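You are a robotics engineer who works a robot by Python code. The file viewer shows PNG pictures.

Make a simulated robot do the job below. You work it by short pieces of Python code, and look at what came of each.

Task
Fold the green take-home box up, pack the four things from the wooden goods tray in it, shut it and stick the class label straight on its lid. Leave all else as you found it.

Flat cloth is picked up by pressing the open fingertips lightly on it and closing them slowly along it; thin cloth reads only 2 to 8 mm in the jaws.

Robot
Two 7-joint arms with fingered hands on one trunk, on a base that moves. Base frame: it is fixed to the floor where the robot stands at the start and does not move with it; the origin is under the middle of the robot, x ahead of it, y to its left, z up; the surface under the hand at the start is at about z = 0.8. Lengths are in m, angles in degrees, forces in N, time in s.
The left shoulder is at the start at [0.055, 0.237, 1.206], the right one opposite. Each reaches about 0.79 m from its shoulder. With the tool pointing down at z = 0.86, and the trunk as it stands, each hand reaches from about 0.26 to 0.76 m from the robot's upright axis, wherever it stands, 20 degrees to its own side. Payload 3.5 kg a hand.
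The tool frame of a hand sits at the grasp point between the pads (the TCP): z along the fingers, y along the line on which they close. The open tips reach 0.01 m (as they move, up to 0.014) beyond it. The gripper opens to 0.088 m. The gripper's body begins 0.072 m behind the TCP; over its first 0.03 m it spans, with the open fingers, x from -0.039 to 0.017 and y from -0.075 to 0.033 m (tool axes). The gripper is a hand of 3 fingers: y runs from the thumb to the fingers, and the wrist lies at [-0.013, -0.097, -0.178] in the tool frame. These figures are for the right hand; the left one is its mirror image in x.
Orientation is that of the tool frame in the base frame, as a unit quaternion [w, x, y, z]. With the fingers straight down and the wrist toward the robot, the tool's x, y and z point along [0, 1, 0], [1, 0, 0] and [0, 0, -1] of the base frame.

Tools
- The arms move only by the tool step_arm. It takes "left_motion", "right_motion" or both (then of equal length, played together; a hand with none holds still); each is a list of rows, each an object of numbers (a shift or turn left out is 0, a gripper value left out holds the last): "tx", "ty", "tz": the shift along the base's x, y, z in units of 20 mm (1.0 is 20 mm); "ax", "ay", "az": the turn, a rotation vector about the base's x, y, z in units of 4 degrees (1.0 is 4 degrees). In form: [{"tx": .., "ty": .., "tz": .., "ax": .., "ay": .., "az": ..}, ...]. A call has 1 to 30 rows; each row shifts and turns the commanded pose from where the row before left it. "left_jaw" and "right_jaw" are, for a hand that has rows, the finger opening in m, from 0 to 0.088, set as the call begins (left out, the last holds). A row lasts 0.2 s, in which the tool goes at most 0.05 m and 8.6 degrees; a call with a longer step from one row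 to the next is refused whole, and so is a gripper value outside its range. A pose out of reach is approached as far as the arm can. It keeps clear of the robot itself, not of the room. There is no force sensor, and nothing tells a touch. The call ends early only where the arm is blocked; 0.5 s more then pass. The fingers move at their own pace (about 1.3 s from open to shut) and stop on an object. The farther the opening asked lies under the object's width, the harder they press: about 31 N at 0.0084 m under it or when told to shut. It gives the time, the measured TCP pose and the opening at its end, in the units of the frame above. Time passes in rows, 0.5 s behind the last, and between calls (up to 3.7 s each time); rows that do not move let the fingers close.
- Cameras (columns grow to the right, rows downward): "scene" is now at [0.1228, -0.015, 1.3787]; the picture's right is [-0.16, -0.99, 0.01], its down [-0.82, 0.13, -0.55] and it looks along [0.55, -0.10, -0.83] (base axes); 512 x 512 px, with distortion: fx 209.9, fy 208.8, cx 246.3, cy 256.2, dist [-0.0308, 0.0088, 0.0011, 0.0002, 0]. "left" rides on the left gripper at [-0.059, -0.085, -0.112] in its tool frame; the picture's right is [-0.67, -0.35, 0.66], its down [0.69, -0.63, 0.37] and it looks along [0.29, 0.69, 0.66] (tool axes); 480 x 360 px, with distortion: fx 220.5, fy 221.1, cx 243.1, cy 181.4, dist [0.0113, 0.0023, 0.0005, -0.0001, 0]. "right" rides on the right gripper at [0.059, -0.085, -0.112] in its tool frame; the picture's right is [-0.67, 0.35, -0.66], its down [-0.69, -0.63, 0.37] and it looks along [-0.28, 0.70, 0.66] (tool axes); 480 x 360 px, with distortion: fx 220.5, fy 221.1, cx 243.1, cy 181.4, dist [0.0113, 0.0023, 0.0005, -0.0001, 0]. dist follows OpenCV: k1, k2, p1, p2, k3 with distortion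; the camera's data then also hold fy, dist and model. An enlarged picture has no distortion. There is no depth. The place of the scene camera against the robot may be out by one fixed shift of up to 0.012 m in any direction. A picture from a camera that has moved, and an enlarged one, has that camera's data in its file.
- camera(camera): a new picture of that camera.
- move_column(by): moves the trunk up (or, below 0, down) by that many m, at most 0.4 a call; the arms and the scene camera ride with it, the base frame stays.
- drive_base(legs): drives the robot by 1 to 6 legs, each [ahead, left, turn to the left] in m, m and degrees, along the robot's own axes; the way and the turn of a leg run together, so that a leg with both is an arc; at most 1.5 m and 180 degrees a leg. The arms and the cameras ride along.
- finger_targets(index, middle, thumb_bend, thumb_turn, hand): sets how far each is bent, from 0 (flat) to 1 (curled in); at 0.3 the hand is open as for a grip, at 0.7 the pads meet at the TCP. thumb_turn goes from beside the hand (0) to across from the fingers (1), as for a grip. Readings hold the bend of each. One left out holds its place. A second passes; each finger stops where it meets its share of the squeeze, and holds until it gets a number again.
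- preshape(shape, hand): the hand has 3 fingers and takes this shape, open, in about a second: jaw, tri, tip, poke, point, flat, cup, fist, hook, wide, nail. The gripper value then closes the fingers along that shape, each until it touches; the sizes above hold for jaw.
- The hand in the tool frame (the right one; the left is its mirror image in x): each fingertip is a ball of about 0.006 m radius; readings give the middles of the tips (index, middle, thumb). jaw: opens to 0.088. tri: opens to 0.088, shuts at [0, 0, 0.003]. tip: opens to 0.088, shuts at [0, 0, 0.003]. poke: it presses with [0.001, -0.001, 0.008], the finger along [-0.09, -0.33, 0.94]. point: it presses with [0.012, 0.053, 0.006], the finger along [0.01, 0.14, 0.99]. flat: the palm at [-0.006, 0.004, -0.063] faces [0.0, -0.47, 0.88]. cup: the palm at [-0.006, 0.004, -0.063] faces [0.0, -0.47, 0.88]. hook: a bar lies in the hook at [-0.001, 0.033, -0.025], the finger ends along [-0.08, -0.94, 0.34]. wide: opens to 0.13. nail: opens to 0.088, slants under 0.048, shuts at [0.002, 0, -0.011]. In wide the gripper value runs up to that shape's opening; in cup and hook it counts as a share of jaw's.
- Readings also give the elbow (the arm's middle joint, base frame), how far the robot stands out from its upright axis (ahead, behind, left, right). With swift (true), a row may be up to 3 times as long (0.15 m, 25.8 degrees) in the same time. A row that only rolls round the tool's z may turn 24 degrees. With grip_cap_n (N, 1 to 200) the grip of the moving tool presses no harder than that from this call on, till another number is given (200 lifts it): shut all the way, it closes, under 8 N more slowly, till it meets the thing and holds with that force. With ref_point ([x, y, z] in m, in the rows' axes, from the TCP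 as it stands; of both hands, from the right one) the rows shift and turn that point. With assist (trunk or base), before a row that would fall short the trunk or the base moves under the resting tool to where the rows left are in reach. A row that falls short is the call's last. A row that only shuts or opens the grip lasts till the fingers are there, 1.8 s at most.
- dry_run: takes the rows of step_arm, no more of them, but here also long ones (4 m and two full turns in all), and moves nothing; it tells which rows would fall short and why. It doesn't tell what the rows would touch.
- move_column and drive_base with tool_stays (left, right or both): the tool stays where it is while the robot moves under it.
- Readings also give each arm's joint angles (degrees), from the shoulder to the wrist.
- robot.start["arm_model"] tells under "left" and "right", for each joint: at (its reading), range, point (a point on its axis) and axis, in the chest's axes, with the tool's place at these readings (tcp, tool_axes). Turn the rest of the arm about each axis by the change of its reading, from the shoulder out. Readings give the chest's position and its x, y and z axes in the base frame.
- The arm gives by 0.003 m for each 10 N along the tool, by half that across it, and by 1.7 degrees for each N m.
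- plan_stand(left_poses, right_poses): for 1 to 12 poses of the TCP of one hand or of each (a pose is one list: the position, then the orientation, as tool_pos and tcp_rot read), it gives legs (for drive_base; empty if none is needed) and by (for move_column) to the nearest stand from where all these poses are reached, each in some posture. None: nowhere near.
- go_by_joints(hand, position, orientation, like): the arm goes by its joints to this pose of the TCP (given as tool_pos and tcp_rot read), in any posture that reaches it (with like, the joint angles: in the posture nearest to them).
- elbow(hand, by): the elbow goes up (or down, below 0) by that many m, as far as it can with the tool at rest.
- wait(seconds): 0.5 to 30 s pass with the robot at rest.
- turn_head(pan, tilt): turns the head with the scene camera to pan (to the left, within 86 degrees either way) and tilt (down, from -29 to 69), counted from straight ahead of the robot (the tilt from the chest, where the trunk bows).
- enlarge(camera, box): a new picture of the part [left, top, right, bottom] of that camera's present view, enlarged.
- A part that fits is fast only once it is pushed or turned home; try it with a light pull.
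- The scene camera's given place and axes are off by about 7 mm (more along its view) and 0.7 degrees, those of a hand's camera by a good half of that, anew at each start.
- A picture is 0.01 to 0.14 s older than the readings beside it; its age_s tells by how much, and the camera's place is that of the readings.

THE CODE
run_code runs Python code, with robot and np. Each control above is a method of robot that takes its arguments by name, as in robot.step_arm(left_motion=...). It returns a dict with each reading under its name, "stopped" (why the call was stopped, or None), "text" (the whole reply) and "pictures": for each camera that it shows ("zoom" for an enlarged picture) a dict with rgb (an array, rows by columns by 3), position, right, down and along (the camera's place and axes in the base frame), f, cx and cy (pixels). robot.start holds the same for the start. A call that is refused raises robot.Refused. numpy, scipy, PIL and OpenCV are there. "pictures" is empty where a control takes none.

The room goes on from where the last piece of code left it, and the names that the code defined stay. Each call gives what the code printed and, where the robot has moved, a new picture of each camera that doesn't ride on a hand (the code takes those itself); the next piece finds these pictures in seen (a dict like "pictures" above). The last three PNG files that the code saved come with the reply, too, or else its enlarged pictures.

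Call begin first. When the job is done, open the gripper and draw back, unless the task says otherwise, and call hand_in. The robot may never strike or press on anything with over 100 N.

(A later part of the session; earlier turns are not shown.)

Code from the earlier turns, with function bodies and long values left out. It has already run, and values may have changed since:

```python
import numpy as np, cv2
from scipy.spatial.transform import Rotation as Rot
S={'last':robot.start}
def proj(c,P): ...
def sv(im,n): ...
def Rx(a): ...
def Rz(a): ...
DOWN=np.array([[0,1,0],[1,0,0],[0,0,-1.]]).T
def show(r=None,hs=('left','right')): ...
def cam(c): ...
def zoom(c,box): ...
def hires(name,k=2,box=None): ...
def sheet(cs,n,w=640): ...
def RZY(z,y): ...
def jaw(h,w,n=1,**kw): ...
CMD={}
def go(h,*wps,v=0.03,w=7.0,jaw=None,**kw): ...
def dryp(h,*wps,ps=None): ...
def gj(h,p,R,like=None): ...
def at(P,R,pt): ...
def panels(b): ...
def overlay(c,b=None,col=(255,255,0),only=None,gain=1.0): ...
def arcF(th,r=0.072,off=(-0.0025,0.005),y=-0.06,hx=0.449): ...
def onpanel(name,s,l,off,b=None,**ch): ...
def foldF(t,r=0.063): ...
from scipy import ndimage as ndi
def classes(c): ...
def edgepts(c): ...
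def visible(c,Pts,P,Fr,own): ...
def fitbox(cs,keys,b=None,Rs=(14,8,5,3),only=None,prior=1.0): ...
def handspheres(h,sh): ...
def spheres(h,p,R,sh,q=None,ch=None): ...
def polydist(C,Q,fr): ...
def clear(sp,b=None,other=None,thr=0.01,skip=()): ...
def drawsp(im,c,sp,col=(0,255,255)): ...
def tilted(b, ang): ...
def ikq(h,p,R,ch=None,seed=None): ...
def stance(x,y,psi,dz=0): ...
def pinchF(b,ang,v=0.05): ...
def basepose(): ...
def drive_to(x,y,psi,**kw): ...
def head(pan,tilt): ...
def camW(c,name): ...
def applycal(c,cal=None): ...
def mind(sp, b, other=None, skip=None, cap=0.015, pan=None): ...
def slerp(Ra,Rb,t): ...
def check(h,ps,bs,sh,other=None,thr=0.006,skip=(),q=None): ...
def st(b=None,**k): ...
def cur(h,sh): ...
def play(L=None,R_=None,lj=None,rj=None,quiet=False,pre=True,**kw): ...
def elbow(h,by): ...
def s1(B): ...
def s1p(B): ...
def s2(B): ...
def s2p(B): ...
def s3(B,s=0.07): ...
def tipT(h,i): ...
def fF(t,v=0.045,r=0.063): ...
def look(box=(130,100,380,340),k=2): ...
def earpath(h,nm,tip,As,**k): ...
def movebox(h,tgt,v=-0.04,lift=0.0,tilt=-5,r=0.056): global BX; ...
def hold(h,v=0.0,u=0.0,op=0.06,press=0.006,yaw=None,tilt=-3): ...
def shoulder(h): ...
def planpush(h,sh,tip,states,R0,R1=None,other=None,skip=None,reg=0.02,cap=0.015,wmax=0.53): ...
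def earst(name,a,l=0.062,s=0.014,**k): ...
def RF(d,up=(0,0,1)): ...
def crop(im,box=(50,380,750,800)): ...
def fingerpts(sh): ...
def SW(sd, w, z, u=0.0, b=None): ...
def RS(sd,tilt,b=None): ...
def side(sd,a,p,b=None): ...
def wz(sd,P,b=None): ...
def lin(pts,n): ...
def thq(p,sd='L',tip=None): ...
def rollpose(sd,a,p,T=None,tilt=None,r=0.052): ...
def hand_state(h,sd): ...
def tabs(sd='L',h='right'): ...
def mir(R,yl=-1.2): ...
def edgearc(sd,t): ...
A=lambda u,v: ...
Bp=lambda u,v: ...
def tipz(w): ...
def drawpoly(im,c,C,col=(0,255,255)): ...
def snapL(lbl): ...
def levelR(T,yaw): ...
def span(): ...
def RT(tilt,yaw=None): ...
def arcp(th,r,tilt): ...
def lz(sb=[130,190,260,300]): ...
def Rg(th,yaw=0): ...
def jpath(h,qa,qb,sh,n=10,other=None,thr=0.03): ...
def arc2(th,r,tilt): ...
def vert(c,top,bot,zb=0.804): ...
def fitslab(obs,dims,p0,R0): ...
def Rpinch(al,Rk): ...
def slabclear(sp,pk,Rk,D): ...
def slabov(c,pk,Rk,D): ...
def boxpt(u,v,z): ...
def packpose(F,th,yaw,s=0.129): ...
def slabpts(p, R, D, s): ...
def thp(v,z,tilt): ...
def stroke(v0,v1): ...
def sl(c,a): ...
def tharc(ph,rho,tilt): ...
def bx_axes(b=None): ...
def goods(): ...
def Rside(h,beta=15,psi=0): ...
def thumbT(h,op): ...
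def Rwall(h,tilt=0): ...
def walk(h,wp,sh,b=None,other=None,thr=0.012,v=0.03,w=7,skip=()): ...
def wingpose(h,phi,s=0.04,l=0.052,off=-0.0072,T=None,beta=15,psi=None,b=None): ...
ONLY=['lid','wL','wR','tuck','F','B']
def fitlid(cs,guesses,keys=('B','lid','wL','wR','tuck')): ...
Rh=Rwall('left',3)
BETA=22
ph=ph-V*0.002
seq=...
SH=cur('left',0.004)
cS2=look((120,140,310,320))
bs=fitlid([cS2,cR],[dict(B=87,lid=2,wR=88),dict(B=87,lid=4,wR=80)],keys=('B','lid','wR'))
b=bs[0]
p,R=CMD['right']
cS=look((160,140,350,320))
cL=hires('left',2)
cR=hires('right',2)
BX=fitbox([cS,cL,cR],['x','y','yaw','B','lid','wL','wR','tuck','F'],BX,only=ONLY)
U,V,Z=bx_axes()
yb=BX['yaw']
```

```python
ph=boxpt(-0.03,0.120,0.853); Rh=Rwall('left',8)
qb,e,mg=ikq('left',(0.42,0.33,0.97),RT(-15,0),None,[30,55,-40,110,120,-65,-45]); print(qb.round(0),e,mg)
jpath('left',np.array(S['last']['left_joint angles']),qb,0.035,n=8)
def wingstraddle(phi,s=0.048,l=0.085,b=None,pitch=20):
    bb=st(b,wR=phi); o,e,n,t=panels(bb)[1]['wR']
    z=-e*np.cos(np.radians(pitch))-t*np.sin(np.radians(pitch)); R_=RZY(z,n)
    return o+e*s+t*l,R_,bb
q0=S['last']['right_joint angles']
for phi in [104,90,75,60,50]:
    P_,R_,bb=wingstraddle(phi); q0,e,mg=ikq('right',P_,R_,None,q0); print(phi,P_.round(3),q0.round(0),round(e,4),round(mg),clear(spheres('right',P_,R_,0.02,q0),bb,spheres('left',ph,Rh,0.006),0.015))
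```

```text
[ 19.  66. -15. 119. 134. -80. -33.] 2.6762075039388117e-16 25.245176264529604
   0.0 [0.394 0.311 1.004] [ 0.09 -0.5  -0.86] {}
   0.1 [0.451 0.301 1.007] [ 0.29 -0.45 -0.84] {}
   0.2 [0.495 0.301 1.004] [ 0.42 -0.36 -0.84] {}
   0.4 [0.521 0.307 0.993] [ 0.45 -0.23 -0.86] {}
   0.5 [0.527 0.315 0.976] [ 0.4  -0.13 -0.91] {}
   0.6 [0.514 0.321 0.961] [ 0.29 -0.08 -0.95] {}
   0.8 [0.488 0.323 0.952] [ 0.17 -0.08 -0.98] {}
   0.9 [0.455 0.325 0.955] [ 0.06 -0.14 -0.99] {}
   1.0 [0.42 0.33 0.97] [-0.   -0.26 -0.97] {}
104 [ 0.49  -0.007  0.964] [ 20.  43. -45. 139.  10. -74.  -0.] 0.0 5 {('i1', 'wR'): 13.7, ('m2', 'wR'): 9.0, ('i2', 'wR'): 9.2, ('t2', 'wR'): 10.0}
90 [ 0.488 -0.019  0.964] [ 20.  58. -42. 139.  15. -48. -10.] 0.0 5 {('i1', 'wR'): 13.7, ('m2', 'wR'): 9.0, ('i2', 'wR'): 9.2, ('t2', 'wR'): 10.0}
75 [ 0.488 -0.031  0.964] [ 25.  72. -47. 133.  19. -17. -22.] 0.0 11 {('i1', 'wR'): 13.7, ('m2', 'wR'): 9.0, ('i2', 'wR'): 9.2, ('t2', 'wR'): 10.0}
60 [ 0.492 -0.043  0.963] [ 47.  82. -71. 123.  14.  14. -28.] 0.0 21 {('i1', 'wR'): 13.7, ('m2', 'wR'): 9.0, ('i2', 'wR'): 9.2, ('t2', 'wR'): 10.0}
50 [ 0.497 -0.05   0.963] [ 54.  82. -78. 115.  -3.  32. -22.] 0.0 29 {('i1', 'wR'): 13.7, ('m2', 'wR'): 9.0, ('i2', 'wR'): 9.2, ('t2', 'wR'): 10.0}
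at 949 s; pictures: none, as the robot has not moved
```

```python
drive_to(0.02,0.12,0)
qb,e,mg=ikq('left',(0.39,0.36,1.0),RT(-15,0),None,[20,60,-20,115,130,-75,-35]); print(qb.round(0),mg)
jpath('left',np.array(S['last']['left_joint angles']),qb,0.035,n=4,thr=0.05)
gj('left',(0.39,0.36,1.0),RT(-15,0),qb)
wpl=[((0.41,0.26,0.95),Rh),(ph+Z*0.06,Rh),(ph,Rh,0.015)]
walk('left',wpl,0.035,thr=0.02)
P_,R_,bb=wingstraddle(104,pitch=12)
wr=[((0.41,-0.05,1.0),slerp(CMD['right'][1],R_,0.5)),(P_-R_[:,2]*0.045,R_),(P_,R_,0.015)]+[wingstraddle(a,pitch=12)[:2] for a in (85,65,50)]
print(dryp('right',*wr)); walk('right',wr[:3],0.024,thr=0.02)
```

```text
base [ 0.0241  0.118  -0.3   ] None []
[ 20.  64.  -7. 113. 141. -93. -29.] 22.91601135294593
   0.0 [0.348 0.309 1.005] [ 0.09 -0.49 -0.86] {}
   0.2 [0.467 0.304 1.013] [ 0.45 -0.32 -0.83] {}
   0.5 [0.504 0.327 0.992] [ 0.4  -0.08 -0.91] {}
   0.8 [0.461 0.341 0.975] [ 0.14 -0.05 -0.99] {}
   1.0 [0.39 0.36 1.  ] [-0.   -0.26 -0.97] {}
left gj err [-0.8376 -1.8679 -1.2   ] [0.1485 0.2257 0.1203] [] [18.7, 64.6, -5.8, 115.1, 141.1, -92.4, -28.4]
left {('t2', 'sL'): 13.4, ('t2', 'pL'): 13.4, ('t2', 'eFL'): 15.6, ('m2', 'pL'): 14.9, ('i2', 'pL'): 15.1, ('m2', 'iL'): 13.7, ('i2', 'iL'): 14.0, ('t2', 'iL'): 19.6, ('m2', 'eFL'): 17.7, ('i2', 'eFL'): 18.0, ('m2', 'sL'): 19.9, ('i1', 'pL'): 16.7, ('i1', 'iL'): 16.2, ('i0', 'pL'): 18.7, ('i0', 'iL'): 18.7} every row is in reach
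every row is in reach
right {('m2', 'wR'): 10.5, ('i2', 'wR'): 10.7, ('t2', 'wR'): 12.4, ('i1', 'wR'): 15.3, ('t1', 'wR'): 18.1} every row is in reach
at 959 s; pictures: scene
```

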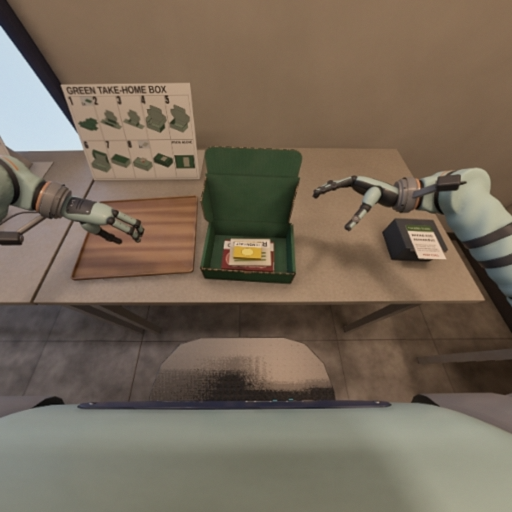

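```python
go('left',*wpl,v=0.035,w=8,jaw=0.035)
go('right',*wr[:2],v=0.035,w=8,jaw=0.024)
c1=cam('right')
cS=look((160,130,350,310)); b=fitbox([cS,hires('right',2)],['x','y','yaw','B','lid','wL','wR'],BX,only=ONLY)
sv(sheet([overlay(cS,b),overlay(c1,b),overlay(cam('left'),b)],2,800),'l.png')
```

```text
left at [0.4292 0.2195 0.8547] err mm [0.1 0.6 1.7] deg [0.1 0.1 0.1] op 0.0365
right at [0.4518 0.0069 0.9763] err mm [ 2.7  0.6 -0.2] deg [ 0.   0.2 -0.1] op 0.023
{'x': 0.4497, 'y': 0.098, 'yaw': -4.2, 'B': 75.8, 'lid': 11.4, 'wL': 86.0, 'wR': 103.6} n [217, 87] med 0.74
at 969 s; pictures: scene, l.png
```

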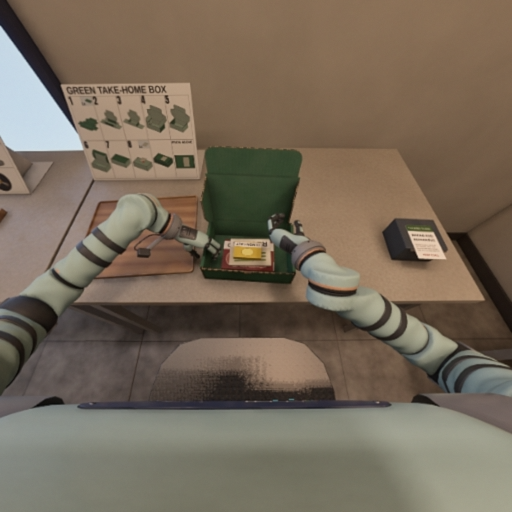

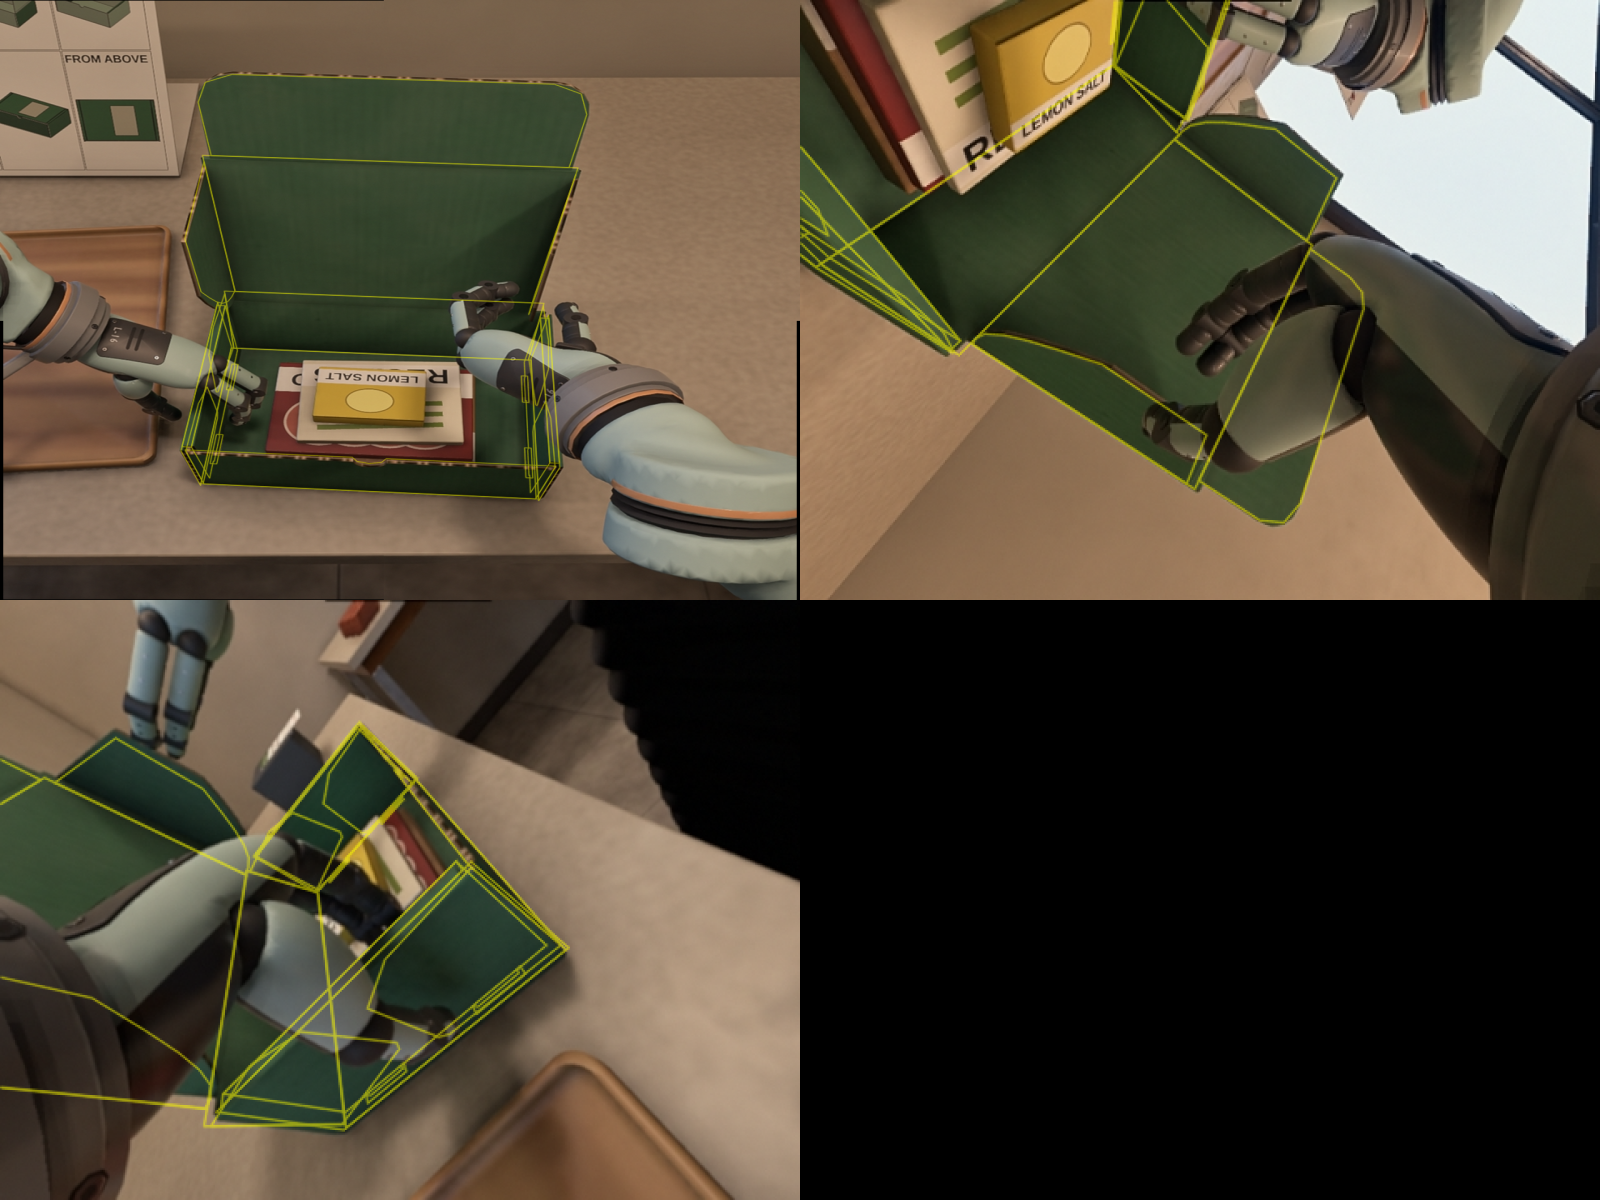

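```python
r=jaw('left',0.0,grip_cap_n=30); print(r['left_opening']); go('left',(ph-Z*0.004,Rh),quiet=True)
go('right',wr[2])
wq=[]
for a in (90,75,60,48):
    P_,R_,bb=wingstraddle(a,pitch=12,s=0.046); wq.append((P_-R_[:,1]*0.008,R_))
go('right',*wq,v=0.012,w=6)
c1=zoom('scene',[230,170,330,290])
go('right',*wq[-2::-1],wingstraddle(88,pitch=12,s=0.046)[:2],v=0.012,w=6)
cS=look((160,130,350,310))
bs=[fitbox([cS],['lid','wR'],st(wR=g),Rs=(10,6,3),only=ONLY) for g in (80,88,96)]
sv(sheet([c1,overlay(cS,bs[1]),cam('right')],2,800),'l.png')
```

```text
0.0046
right at [ 0.4927 -0.0072  0.9636] err mm [ 2.7  0.2 -0. ] deg [-0.   0.4  0.1] op 0.023
right at [ 0.5066 -0.0576  0.9616] err mm [ 2.6 -0.7 -0.6] deg [-0.1  0.   0.1] op 0.0246
right at [ 0.4931 -0.0209  0.9635] err mm [ 3.5 -0.3 -0.1] deg [ 0.   0.4 -0.1] op 0.0251
{'lid': 1.7, 'wR': 72.5} n [172] med 0.75
{'lid': 1.7, 'wR': 77.7} n [162] med 0.75
{'lid': 1.7, 'wR': 89.5} n [159] med 0.75
at 978 s; pictures: scene, l.png
```

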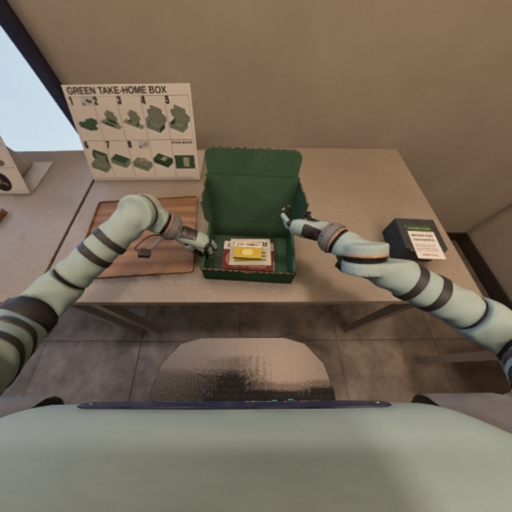

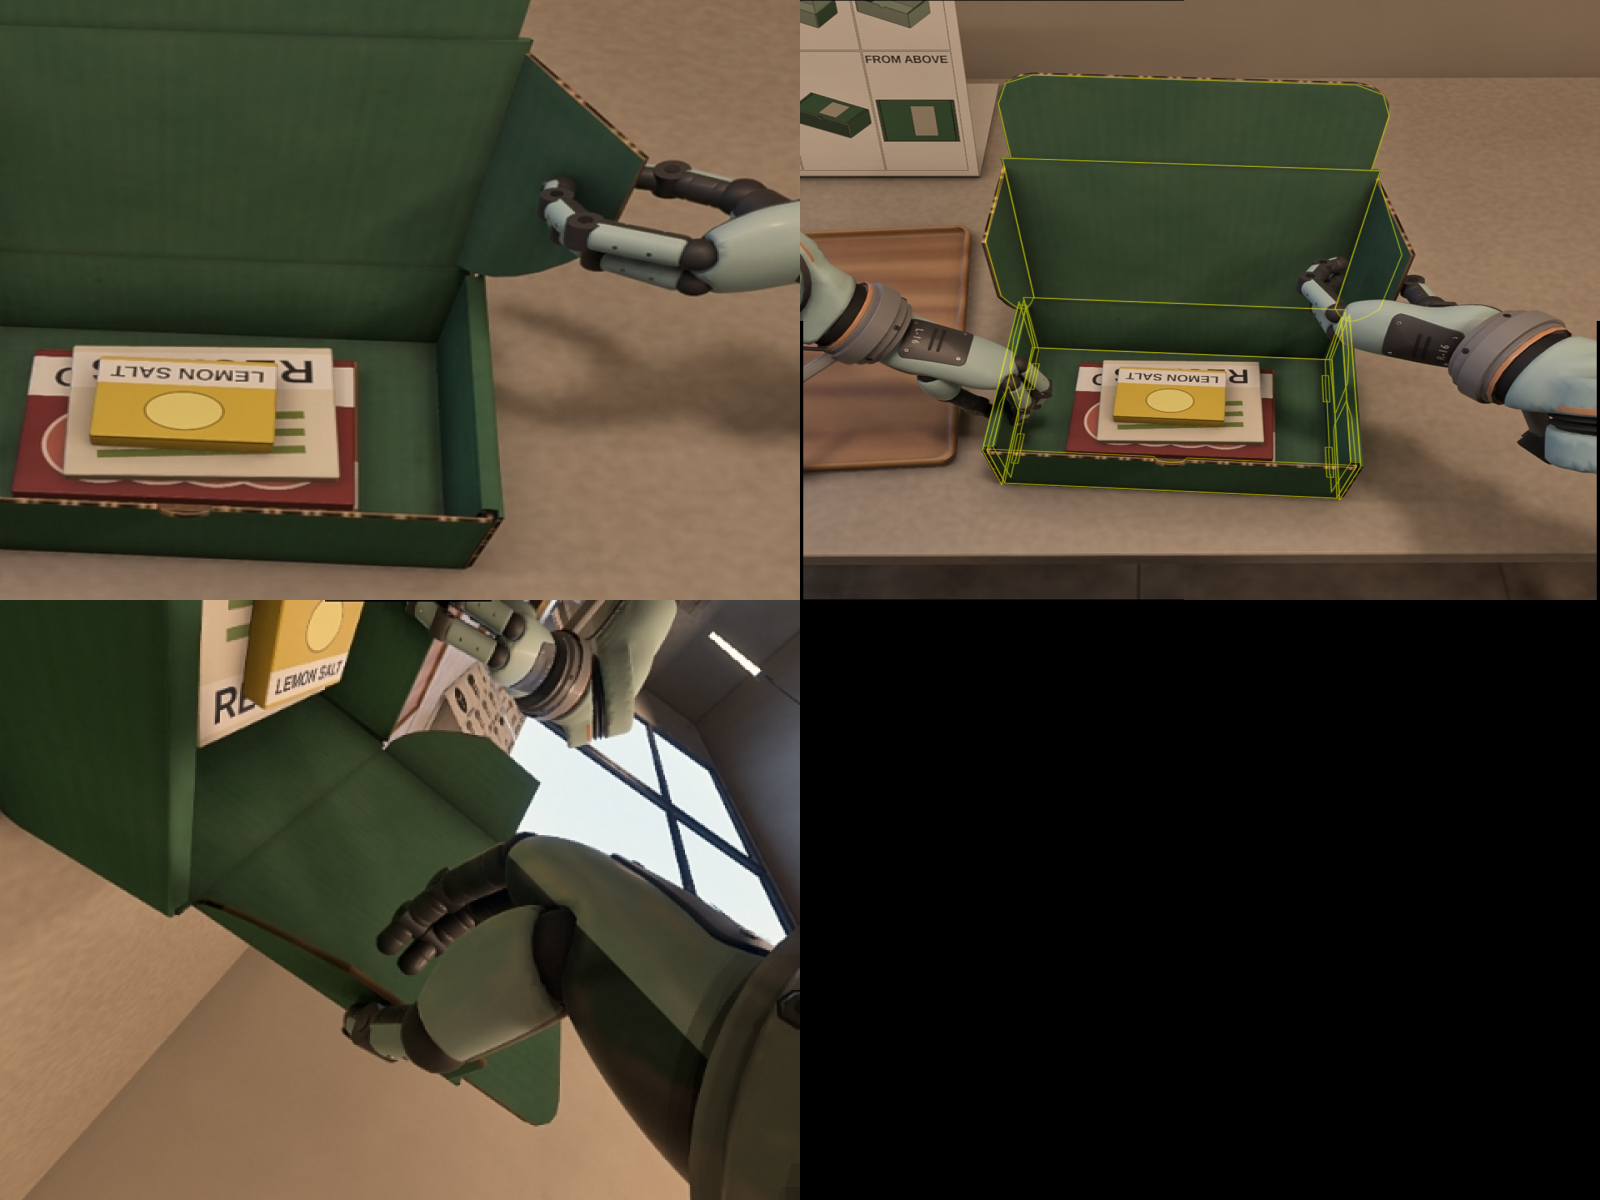

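```python
def wthumb(a,s=0.047,l=0.085,off=-0.0072,lid=1.4):
    R_=wingstraddle(min(a,100),pitch=12)[1]; return at(onpanel('wR',s,l,off,st(wR=a,lid=lid)),R_,tipT('right',2))
for a in (100,112,125):
    P_,R_=wthumb(a); print(a,clear(spheres('right',P_,R_,0.024),st(wR=a),cur('left',0.005),0.012))
def scan(cs,key,vals,b=None,name=None):
    name=name or key; out=[]
    E=[edgepts(c) for c in cs]
    for v in vals:
        bb=st(b,**{key:v}); Q=panels(bb)[0][name]; X=np.vstack([np.linspace(Q[i],Q[i+1],8) for i in range(len(Q)-1)]); sc=0
        for c,(dg,dt) in zip(cs,E):
            uv=proj(c,X); G=ndi.map_coordinates(dg,[uv[:,1],uv[:,0]],order=1,cval=20); Tn=ndi.map_coordinates(dt,[uv[:,1],uv[:,0]],order=1,cval=20); sc+=np.minimum(G+Tn,8).mean()
        out.append(sc)
    out=np.array(out); i=np.argsort(out)[:4]; print(key,[(vals[j],round(out[j],2)) for j in i]); return vals[i[0]]
go('right',wthumb(95),wthumb(108),wthumb(122,lid=-1),v=0.012,w=6)
c1=zoom('scene',[230,170,330,290])
go('right',wthumb(105),wingstraddle(88,pitch=12,s=0.046)[:2],v=0.012,w=6)
c2=zoom('scene',[230,170,330,290])
a1=scan([c1],'wR',list(range(90,150,2)),st(lid=-1)); a2=scan([c2],'wR',list(range(60,120,2)))
sv(sheet([overlay(c1,st(wR=a1,lid=-1)),overlay(c2,st(wR=a2)),cam('right')],2,800),'l.png')
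```

```text
100 {('t1', 'wR'): 5.8, ('t2', 'wR'): 0.2}
112 {('t1', 'wR'): 9.0, ('t2', 'wR'): -0.1}
125 {('t1', 'wR'): 11.9, ('t2', 'wR'): -0.3}
right at [0.5019 0.0179 0.964 ] err mm [ 1.8 -0.3 -0.9] deg [ 0.1  0.1 -0.3] op 0.0249
right at [ 0.4923 -0.0203  0.9628] err mm [ 2.7  0.3 -0.8] deg [-0.1  0.3  0.1] op 0.0239
wR [(120, 6.7), (124, 6.79), (122, 6.8), (118, 6.81)]
wR [(84, 6.92), (86, 7.21), (82, 7.31), (106, 7.44)]
at 981 s; pictures: scene, l.png
```

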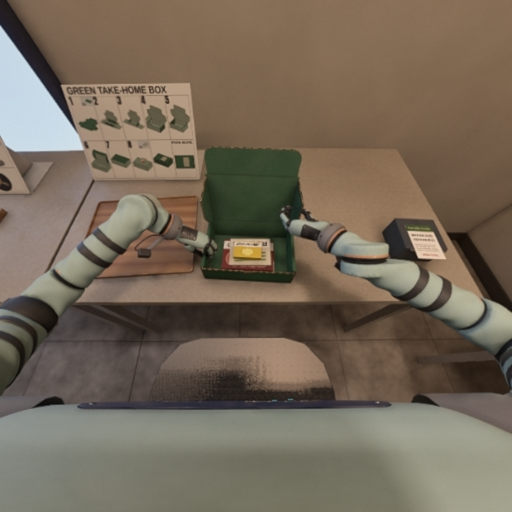

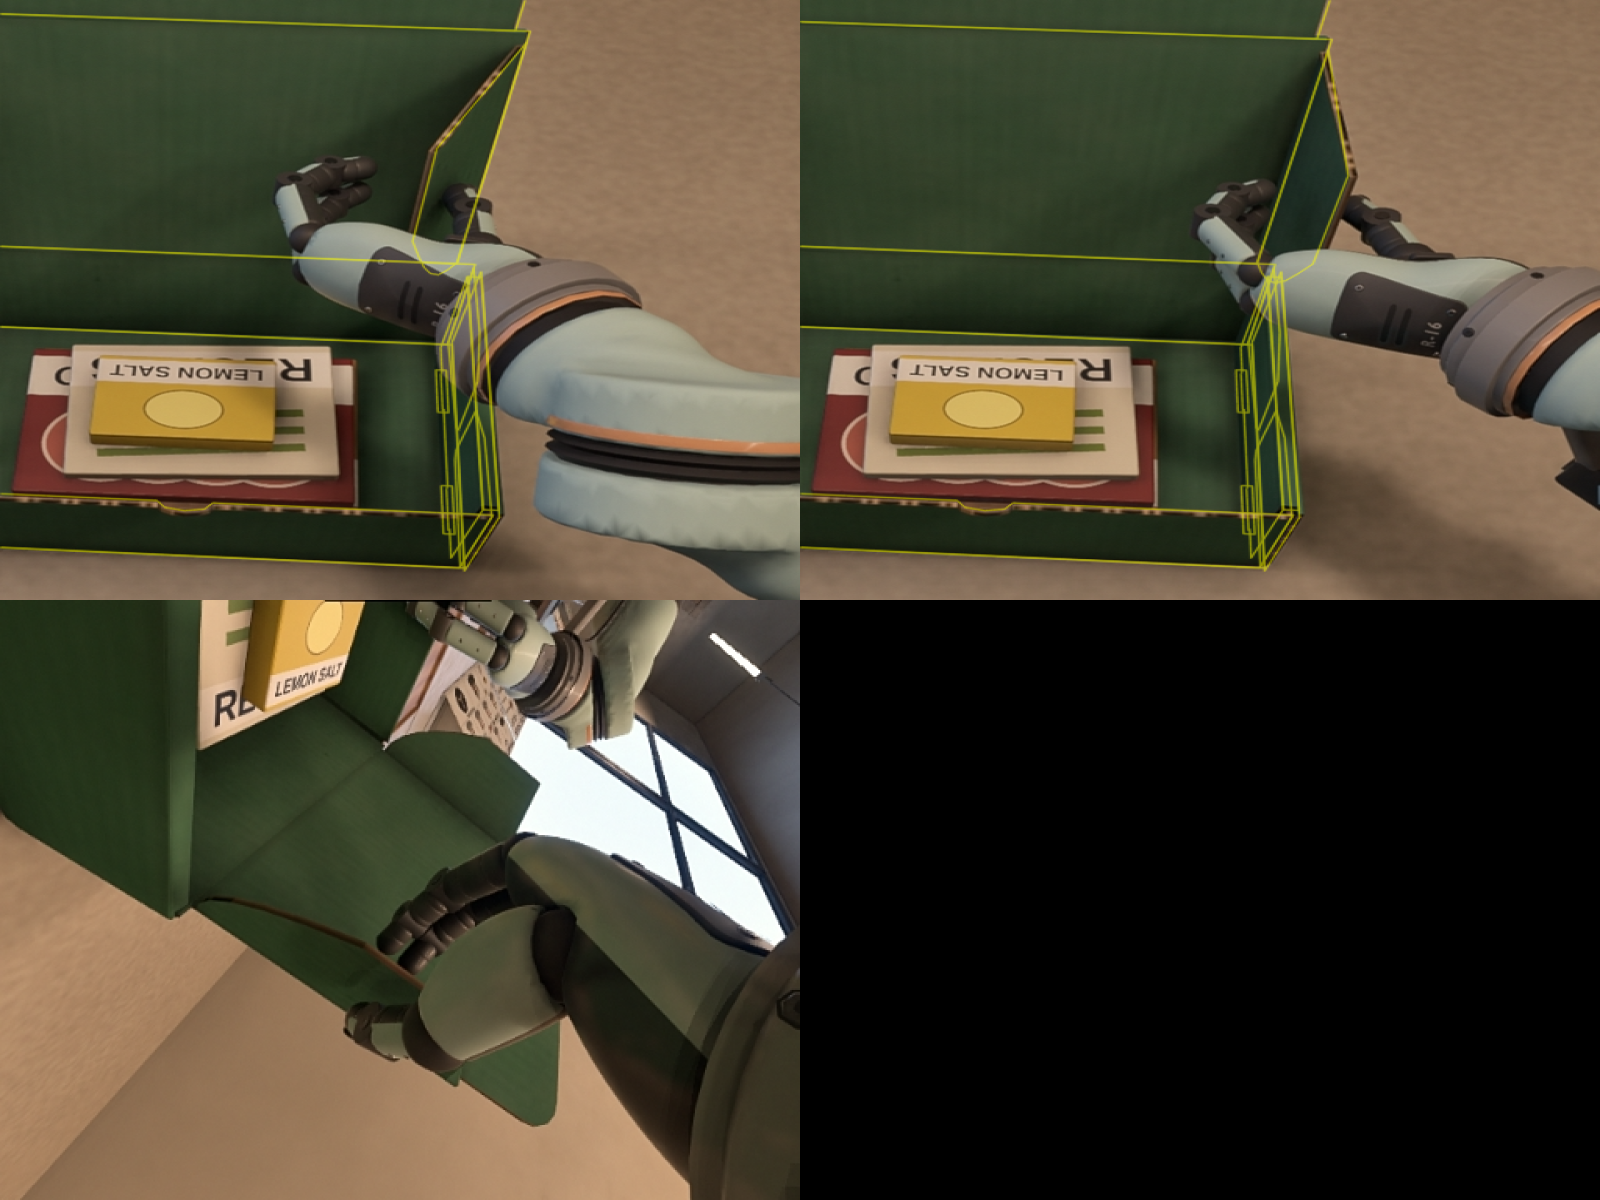

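```python
go('right',wthumb(100),wthumb(115),wthumb(126,lid=-1),v=0.012,w=6)
P_,R_,_=wingstraddle(88,pitch=12,s=0.046)
go('right',wthumb(105),(P_,R_),(P_-R_[:,2]*0.05,R_),(np.array([0.42,-0.09,1.05]),R_),v=0.02,w=6)
c2=look((160,130,350,310)); a2=scan([c2],'wR',list(range(60,120,1))); a3=scan([c2],'wL',list(range(60,120,1)))
BX=fitbox([c2],['x','y','yaw','lid','wL','wR'],st(wR=a2,wL=a3),Rs=(6,4,3),only=ONLY)
sv(overlay(c2),'l.png')
```

```text
right at [0.5034 0.0216 0.9653] err mm [ 3.   1.3 -0. ] deg [ 0.1  0.4 -0.2] op 0.0267
DRY right hand would fall short: row 9, 10, 11, 12 (row 9: joint 4 at its end (1 is at the shoulder); short by 0.005 m and 0.0 degrees; another posture of the arm reaches the last pose; with assist the robot looks for a place from which the rows are in reach)
Traceback (most recent call last):
  File "code196", line 3, in <module>
    go('right',wthumb(105),(P_,R_),(P_-R_[:,2]*0.05,R_),(np.array([0.42,-0.09,1.05]),R_),v=0.02,w=6)
    ~~^^^^^^^^^^^^^^^^^^^^^^^^^^^^^^^^^^^^^^^^^^^^^^^^^^^^^^^^^^^^^^^^^^^^^^^^^^^^^^^^^^^^^^^^^^^^^^
  File "code22", line 71, in go
    return play(L=ps,lj=jaw,**kw) if h=='left' else play(R_=ps,rj=jaw,**kw)
                                                    ~~~~^^^^^^^^^^^^^^^^^^^
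  File "code47", line 8, in play
    if 'every row' not in t: print('DRY',t); raise Short()
                                             ^^^^^^^^^^^^^
Short
at 982 s; pictures: scene
```

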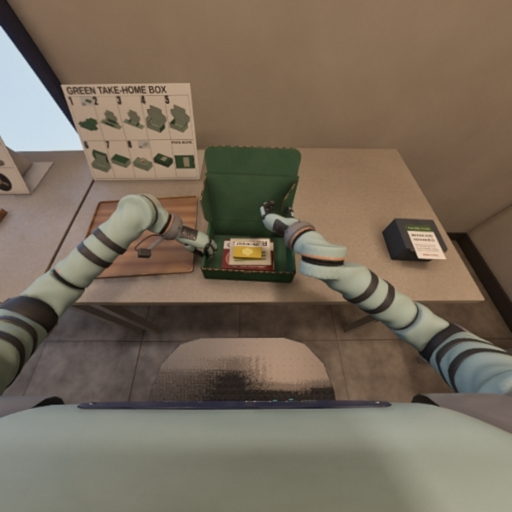

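```python
go('right',wthumb(105),(P_,R_),(P_-R_[:,2]*0.045,R_),(P_-R_[:,2]*0.04-V*0.08,Rz(25)@R_),v=0.02,w=6)
c2=look((160,130,350,310)); a2=scan([c2],'wR',list(range(60,120,1))); a3=scan([c2],'wL',list(range(60,120,1)))
BX=fitbox([c2],['x','y','yaw','lid','wL','wR'],st(wR=a2,wL=a3),Rs=(6,4,3),only=ONLY)
sv(overlay(c2),'l.png')
```

```text
right at [ 0.45   -0.0977  0.9752] err mm [4.6 1.3 0.1] deg [ 0.2  0.3 -0.2] op 0.0258
wR [(87, 4.97), (86, 5.19), (88, 5.23), (85, 5.74)]
wL [(86, 5.17), (85, 5.29), (87, 5.37), (84, 5.64)]
{'x': 0.451, 'y': 0.0976, 'yaw': -3.5, 'lid': 1.4, 'wL': 87.5, 'wR': 85.3} n [175] med 0.58
at 986 s; pictures: scene, l.png
```

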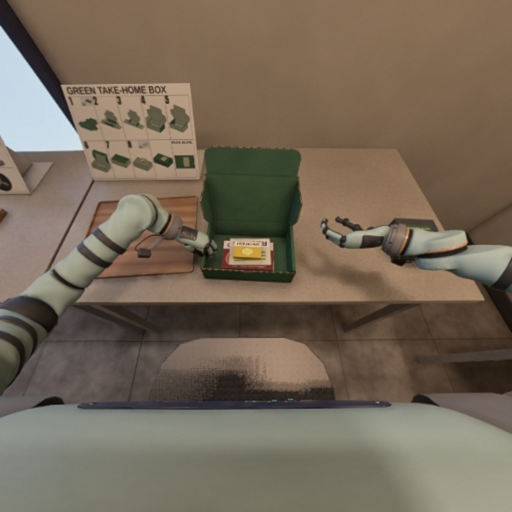

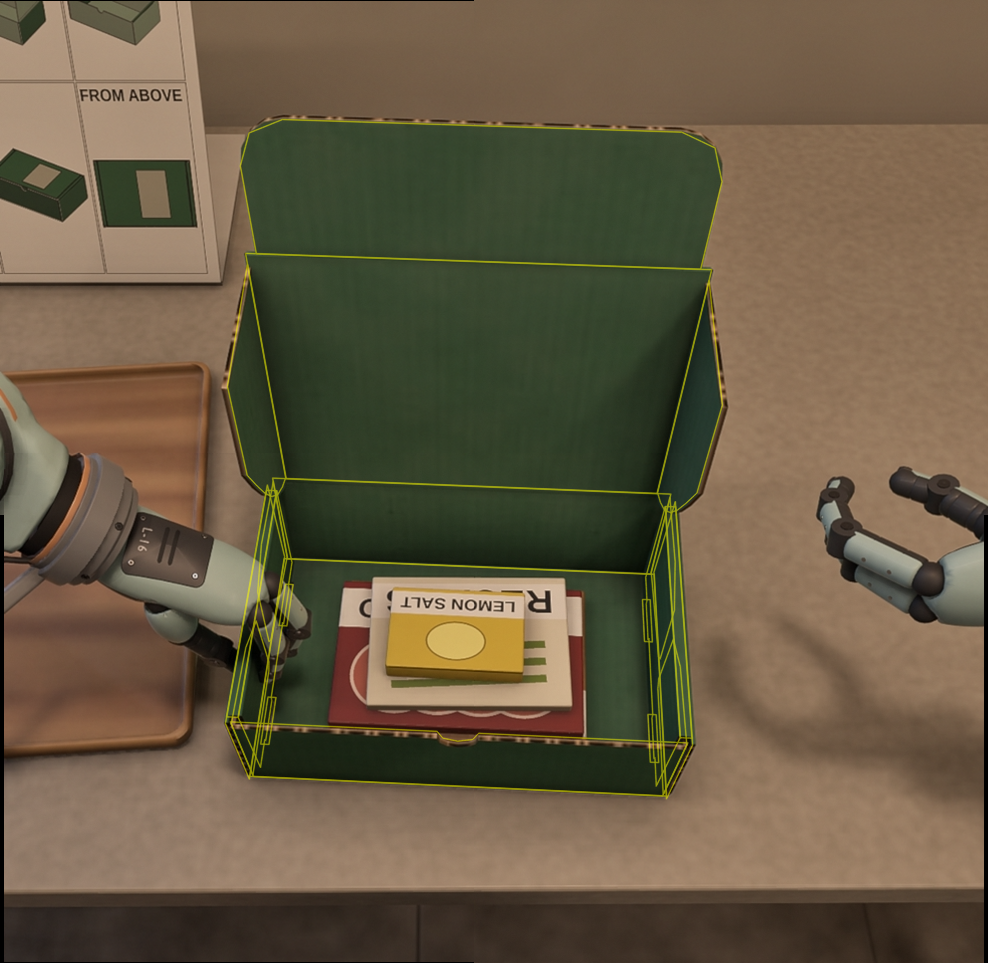

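```python
U,V,Z=bx_axes(); yb=BX['yaw']; goods()
bS=st(B=90,lid=9)
def Rsup(pitch=15,yaw=-10,roll=0):
    z=U*np.cos(np.radians(pitch))+Z*np.sin(np.radians(pitch)); R=RZY(z,-V); return Rz(yaw)@R@Rz(roll)
def Rtk(rho=40,pit=0):
    z=-Z*np.cos(np.radians(rho))+V*np.sin(np.radians(rho)); return Rot.from_rotvec(V*np.radians(pit)).as_matrix()@RZY(z,U)
def tuckpose(phi,s=0.055,v=0.0,off=-0.0072,b=None,rho=40,pit=0):
    return at(onpanel('tuck',s,v,off,st(b or bS,tuck=phi)),Rtk(rho,pit),thumbT('right',0.088))
for pitch,yw,roll in [(15,-10,0),(20,0,0),(15,0,-15),(15,0,15)]:
    Rs_=Rsup(pitch,yw,roll); Ps=onpanel('lid',0.126,-0.005,0.0072,bS)-Rs_[:,2]*0.003
    q,e,mg=ikq('left',Ps,Rs_,None,[20,40,-30,120,60,-40,20]); SL=spheres('left',Ps,Rs_,0.002,q)
    print(pitch,yw,roll,q.round(0),round(e,4),round(mg),clear(SL,st(bS,tuck=0),None,0.02),[min([v for k,v in clear(SL,st(bS,tuck=a),None,0.05).items() if k[1]=='tuck']) for a in (80,90,100,108)])
Rs_=Rsup(15,-5,0); Ps=onpanel('lid',0.126,-0.005,0.0072,bS)-Rs_[:,2]*0.003; SL=spheres('left',Ps,Rs_,0.002)
q0=[30,60,-30,90,120,-80,20]
for phi in [0,20,40,60,80,100,108]:
    P_,R_=tuckpose(phi,pit=14-phi*0.15); q0,e,mg=ikq('right',P_,R_,None,q0); print(phi,P_.round(3),q0.round(0),round(e,4),round(mg),clear(spheres('right',P_,R_,0.088,q0),st(bS,tuck=phi),SL,0.015))
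```

```text
15 -10 0 [ 21.  22. -42. 108. -31.  -2. -40.] 0.0 36 {('cam', 'eFL'): 12.4, ('i1', 'lid'): 12.4, ('t2', 'lid'): -1.2, ('m1', 'lid'): 11.1, ('i2', 'lid'): 0.9, ('t1', 'lid'): 13.1, ('m2', 'lid'): 2.3, ('m1', 'tuck'): 18.6, ('m2', 'tuck'): 14.0, ('cam', 'sL'): 8.2, ('cam', 'pL'): 5.1, ('cam', 'iL'): 5.1} [13.2, 10.4, 1.0, -8.3]
20 0 0 [ 12.   8. -36. 106. -63.   1. -29.] 0.0 31 {('cam', 'F'): 17.7, ('cam', 'eFL'): 16.1, ('i1', 'lid'): 9.8, ('t2', 'lid'): 0.2, ('m1', 'lid'): 9.0, ('i2', 'lid'): -0.8, ('t1', 'lid'): 15.4, ('m2', 'lid'): 1.9, ('m1', 'tuck'): 18.0, ('m2', 'tuck'): 14.1, ('cam', 'sL'): 14.9, ('cam', 'pL'): 9.5, ('cam', 'iL'): 9.5} [13.4, 11.7, 6.6, -2.7]
15 0 -15 [  8.   3. -31. 104. -47.  11. -40.] 0.0 26 {('brk', 'F'): 18.8, ('cam', 'F'): 10.5, ('i1', 'lid'): 10.9, ('t2', 'lid'): -0.0, ('m1', 'lid'): 8.7, ('i2', 'lid'): -0.1, ('t1', 'lid'): 15.5, ('m2', 'lid'): 1.3, ('m1', 'tuck'): 14.1, ('m2', 'tuck'): 12.4} [9.3, 4.0, -4.4, -8.7]
15 0 15 [ 32.  28. -58. 114. -32. -40. -25.] 0.0 30 {('i1', 'lid'): 10.2, ('t2', 'lid'): 0.4, ('m1', 'lid'): 7.7, ('i2', 'lid'): -0.5, ('t1', 'lid'): 16.2, ('m2', 'lid'): 0.9, ('m2', 'tuck'): 15.6, ('t2', 'tuck'): 20.0} [15.2, 14.2, 7.8, -1.6]
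0 [0.553 0.091 1.072] [ 70.  46. -48. 102.  89. -77. 108.] 0.0 42 {('t1', 'tuck'): 8.7, ('t2', 'tuck'): 0.2}
20 [0.534 0.092 1.07 ] [ 68.  48. -49. 108.  84. -77. 113.] 0.0 36 {('t1', 'tuck'): 11.7, ('t2', 'tuck'): 0.2}
40 [0.518 0.093 1.063] [ 64.  48. -47. 114.  78. -78. 116.] 0.0 30 {('t1', 'tuck'): 13.6, ('t2', 'tuck'): 0.2}
60 [0.507 0.094 1.05 ] [ 58.  45. -43. 118.  72. -82. 116.] 0.0 26 {('t1', 'tuck'): 14.1, ('t2', 'tuck'): 0.2}
80 [0.501 0.094 1.035] [ 50.  40. -38. 120.  66. -86. 113.] 0.0 24 {('t1', 'tuck'): 13.2, ('t2', 'tuck'): 0.2}
100 [0.501 0.094 1.018] [ 43.  34. -34. 120.  59. -87. 107.] 0.0 24 {('t1', 'tuck'): 11.0, ('t2', 'tuck'): 0.2}
108 [0.503 0.094 1.012] [ 40.  30. -31. 120.  57. -88. 102.] 0.0 24 {('t1', 'tuck'): 9.8, ('t2', 'tuck'): 0.2}
at 986 s; pictures: none, as the robot has not moved
```

```python
go('left',(ph,Rh),quiet=True); jaw('left',0.035,grip_cap_n=200)
go('left',(ph+Z*0.05,Rh,0.015),((0.40,0.22,0.98),Rh)); jaw('left',0.002)
Rs_=Rsup(15,0,15); Ps=onpanel('lid',0.126,-0.005,0.0072,bS)-Rs_[:,2]*0.003
wl=[((0.43,0.13,1.01),slerp(Rh,Rs_,0.5)),(Ps-U*0.04,Rs_),(Ps,Rs_,0.015)]
walk('left',wl,0.002,thr=0.02); show()
P0,R0=tuckpose(2,b=BX,off=-0.02,pit=14)
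wr=[((0.47,-0.12,1.1),slerp(CMD['right'][1],R0,0.5)),(P0-V*0.12+Z*0.05,R0),(P0+Z*0.05,R0),(P0,R0,0.015)]
walk('right',wr,0.088,thr=0.02)
```

```text
left at [0.3994 0.2189 0.9797] err mm [-0.6 -1.1 -0.3] deg [ 0.3 -0.1  0.1] op 0.0339
left {} every row is in reach
left [0.3998 0.22   0.9813] z [-0.01  -0.135 -0.991] y [-0.074 -0.988  0.135] open 0.0041 jaw elb [0.25  0.549 1.043] j [39.5, 48.4, -28.2, 118.8, 118.5, -90.9, -8.3]
right [ 0.4504 -0.0978  0.975 ] z [ 0.882  0.37  -0.292] y [-0.384  0.923  0.009] open 0.0258 jaw elb [ 0.129 -0.417  1.159] j [21.1, 85.2, -45.1, 122.8, 2.9, 20.3, -28.2]
t 992.1 stopped None chest [0.0223 0.1168 1.1964]
right {('t2', 'tuck'): 12.7, ('t1', 'tuck'): 19.2} every row is in reach
at 992 s; pictures: scene
```

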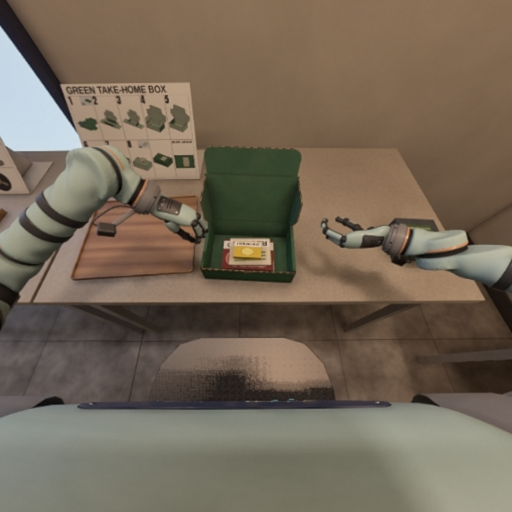

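```python
go('left',*wl,v=0.03,w=8)
go('right',*wr,v=0.035,w=8,jaw=0.088)
show()
arc=[tuckpose(2,b=BX,pit=14),tuckpose(4,b=st(B=88,lid=5),pit=13),tuckpose(8,pit=13)]+[tuckpose(a,pit=14-a*0.15) for a in (20,35,50,65,80,95)]
print(dryp('right',*arc)); print(clear(cur('left',0.002),bS,cur('right',0.088),0.02), tipT('right',2))
cS=look((160,130,350,310)); sv(sheet([overlay(cS),overlay(cam('left')),overlay(cam('right'))],2,800),'l.png')
```

```text
left at [0.5006 0.0897 0.9996] err mm [0.9 0.1 1.6] deg [ 0.2  0.1 -0. ] op 0.0018
right at [0.6248 0.0864 1.0699] err mm [ 3.1 -0.1 -1.2] deg [ 0.1 -0.   0.3] op 0.0867
left [0.4994 0.0889 0.9983] z [ 0.965 -0.06   0.255] y [ 0.007 -0.967 -0.253] open 0.0018 jaw elb [0.213 0.449 0.946] j [29.2, 26.0, -54.6, 115.5, -28.3, -38.2, -32.5]
right [0.6248 0.0864 1.0699] z [-0.148  0.653 -0.743] y [ 0.969 -0.054 -0.241] open 0.0867 jaw elb [ 0.354 -0.247  1.214] j [85.4, 47.0, -68.3, 82.7, 99.9, -58.2, 91.6]
t 1002.0 stopped None chest [0.0239 0.1169 1.196 ]
every row is in reach
{('i1', 'lid'): 10.5, ('t2', 'lid'): 0.6, ('m1', 'lid'): 7.9, ('i2', 'lid'): -0.3, ('t1', 'lid'): 16.4, ('m2', 'lid'): 1.1, ('m2', 'tuck'): 15.4, ('t2', 'tuck'): 19.7} [-0.0007 -0.0502  0.0013]
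at 1002 s; pictures: scene, l.png
```

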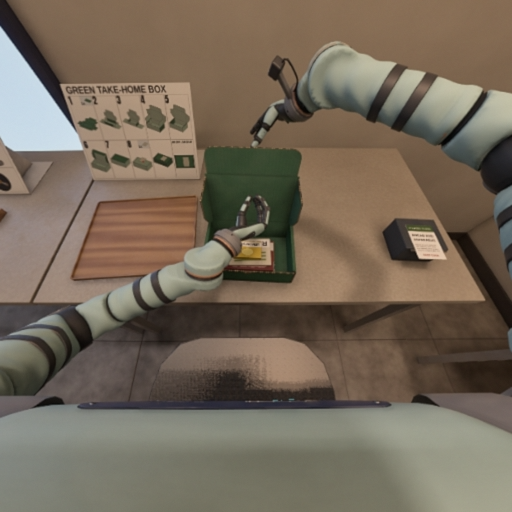

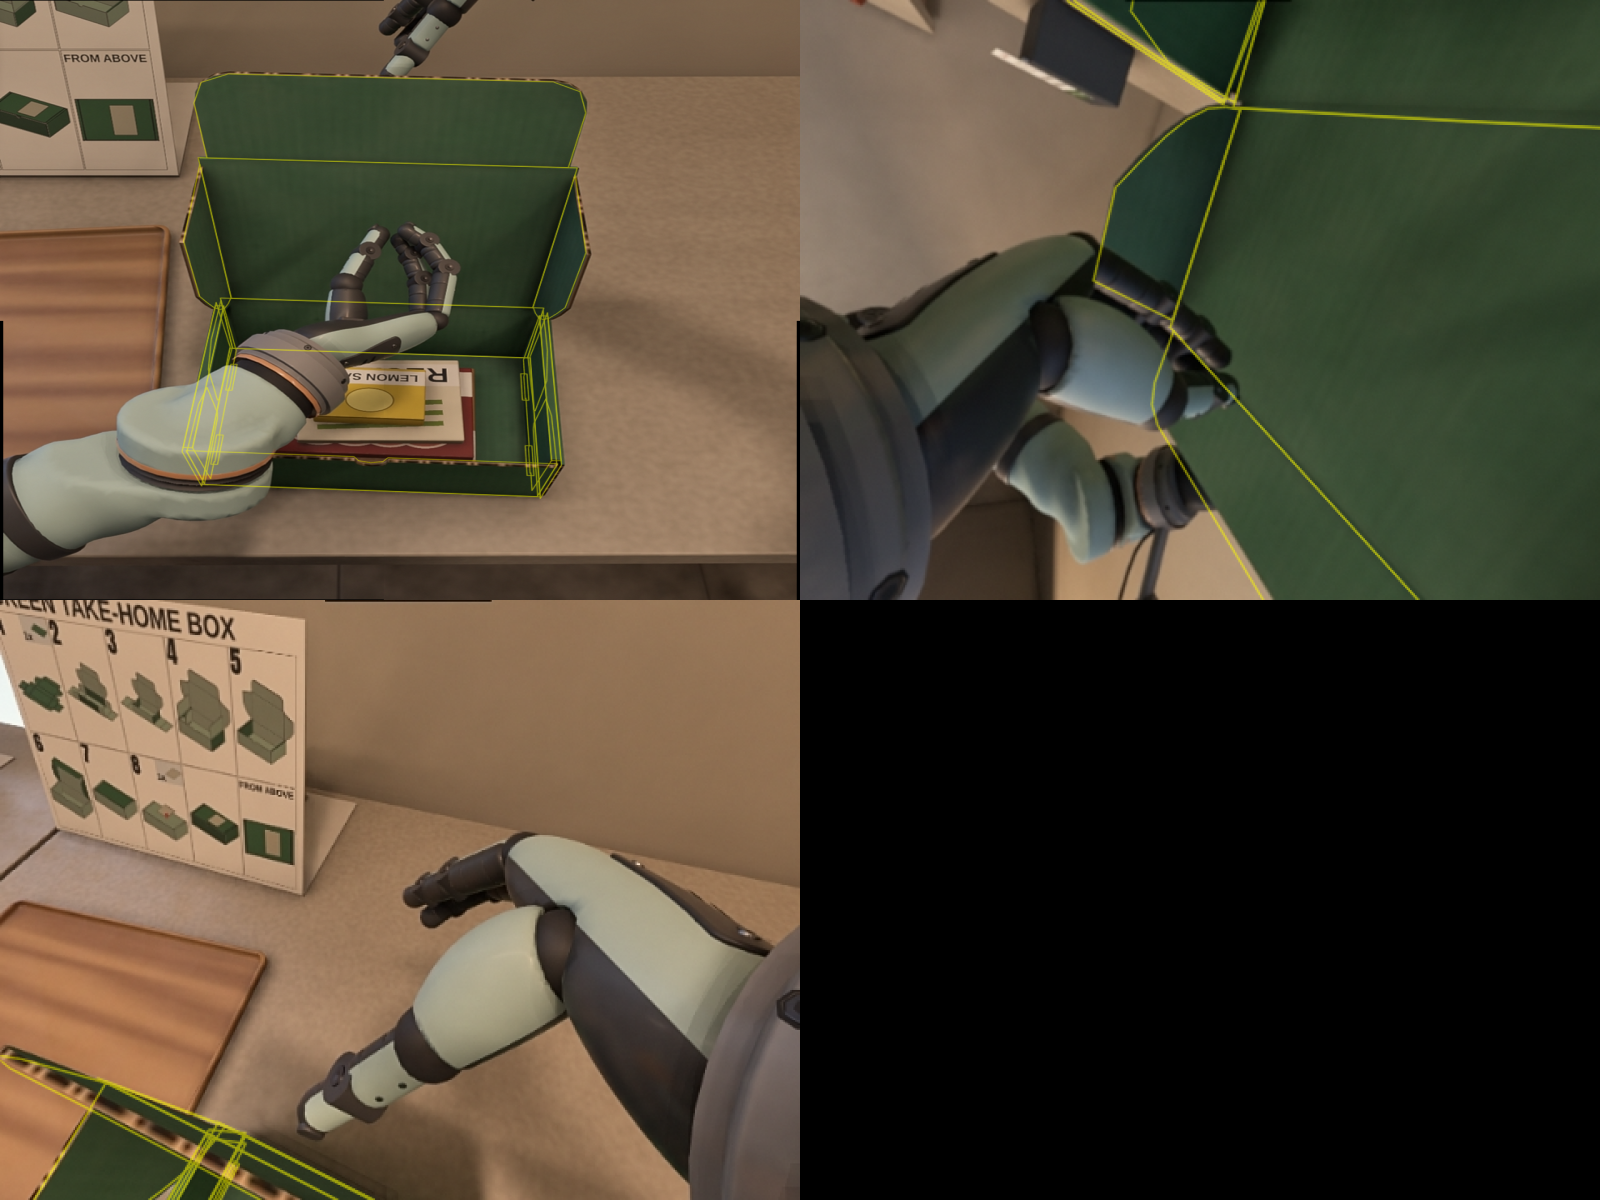

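```python
arc=[tuckpose(2,s=0.052,b=BX,pit=14),tuckpose(4,s=0.052,b=st(B=88,lid=5),pit=13),tuckpose(8,s=0.052,pit=13)]+[tuckpose(a,s=0.052,pit=14-a*0.15) for a in (20,35,50)]
go('right',*arc,v=0.01)
cS=look((160,130,350,310)); cL=hires('left',2); cR=hires('right',2)
bs=fitlid([cS,cL,cR],[dict(B=89,lid=10,tuck=48),dict(B=85,lid=16,tuck=35)],keys=('x','yaw','B','lid','tuck')); b=bs[0]
sv(sheet([overlay(cS,b),overlay(cL,b),overlay(cR,b)],2,800),'l.png')
```

```text
right at [0.5183 0.0929 1.057 ] err mm [ 3.8 -0.1  1.3] deg [ 0.4  0.4 -0.4] op 0.0799
{'x': 0.4365, 'yaw': -3.2, 'B': 70.2, 'lid': 33.3, 'tuck': 39.0} n [156, 9, 69] med 0.5
{'x': 0.448, 'yaw': -3.3, 'B': 72.7, 'lid': 33.8, 'tuck': 30.1} n [149, 16, 45] med 0.31
at 1006 s; pictures: scene, l.png
```

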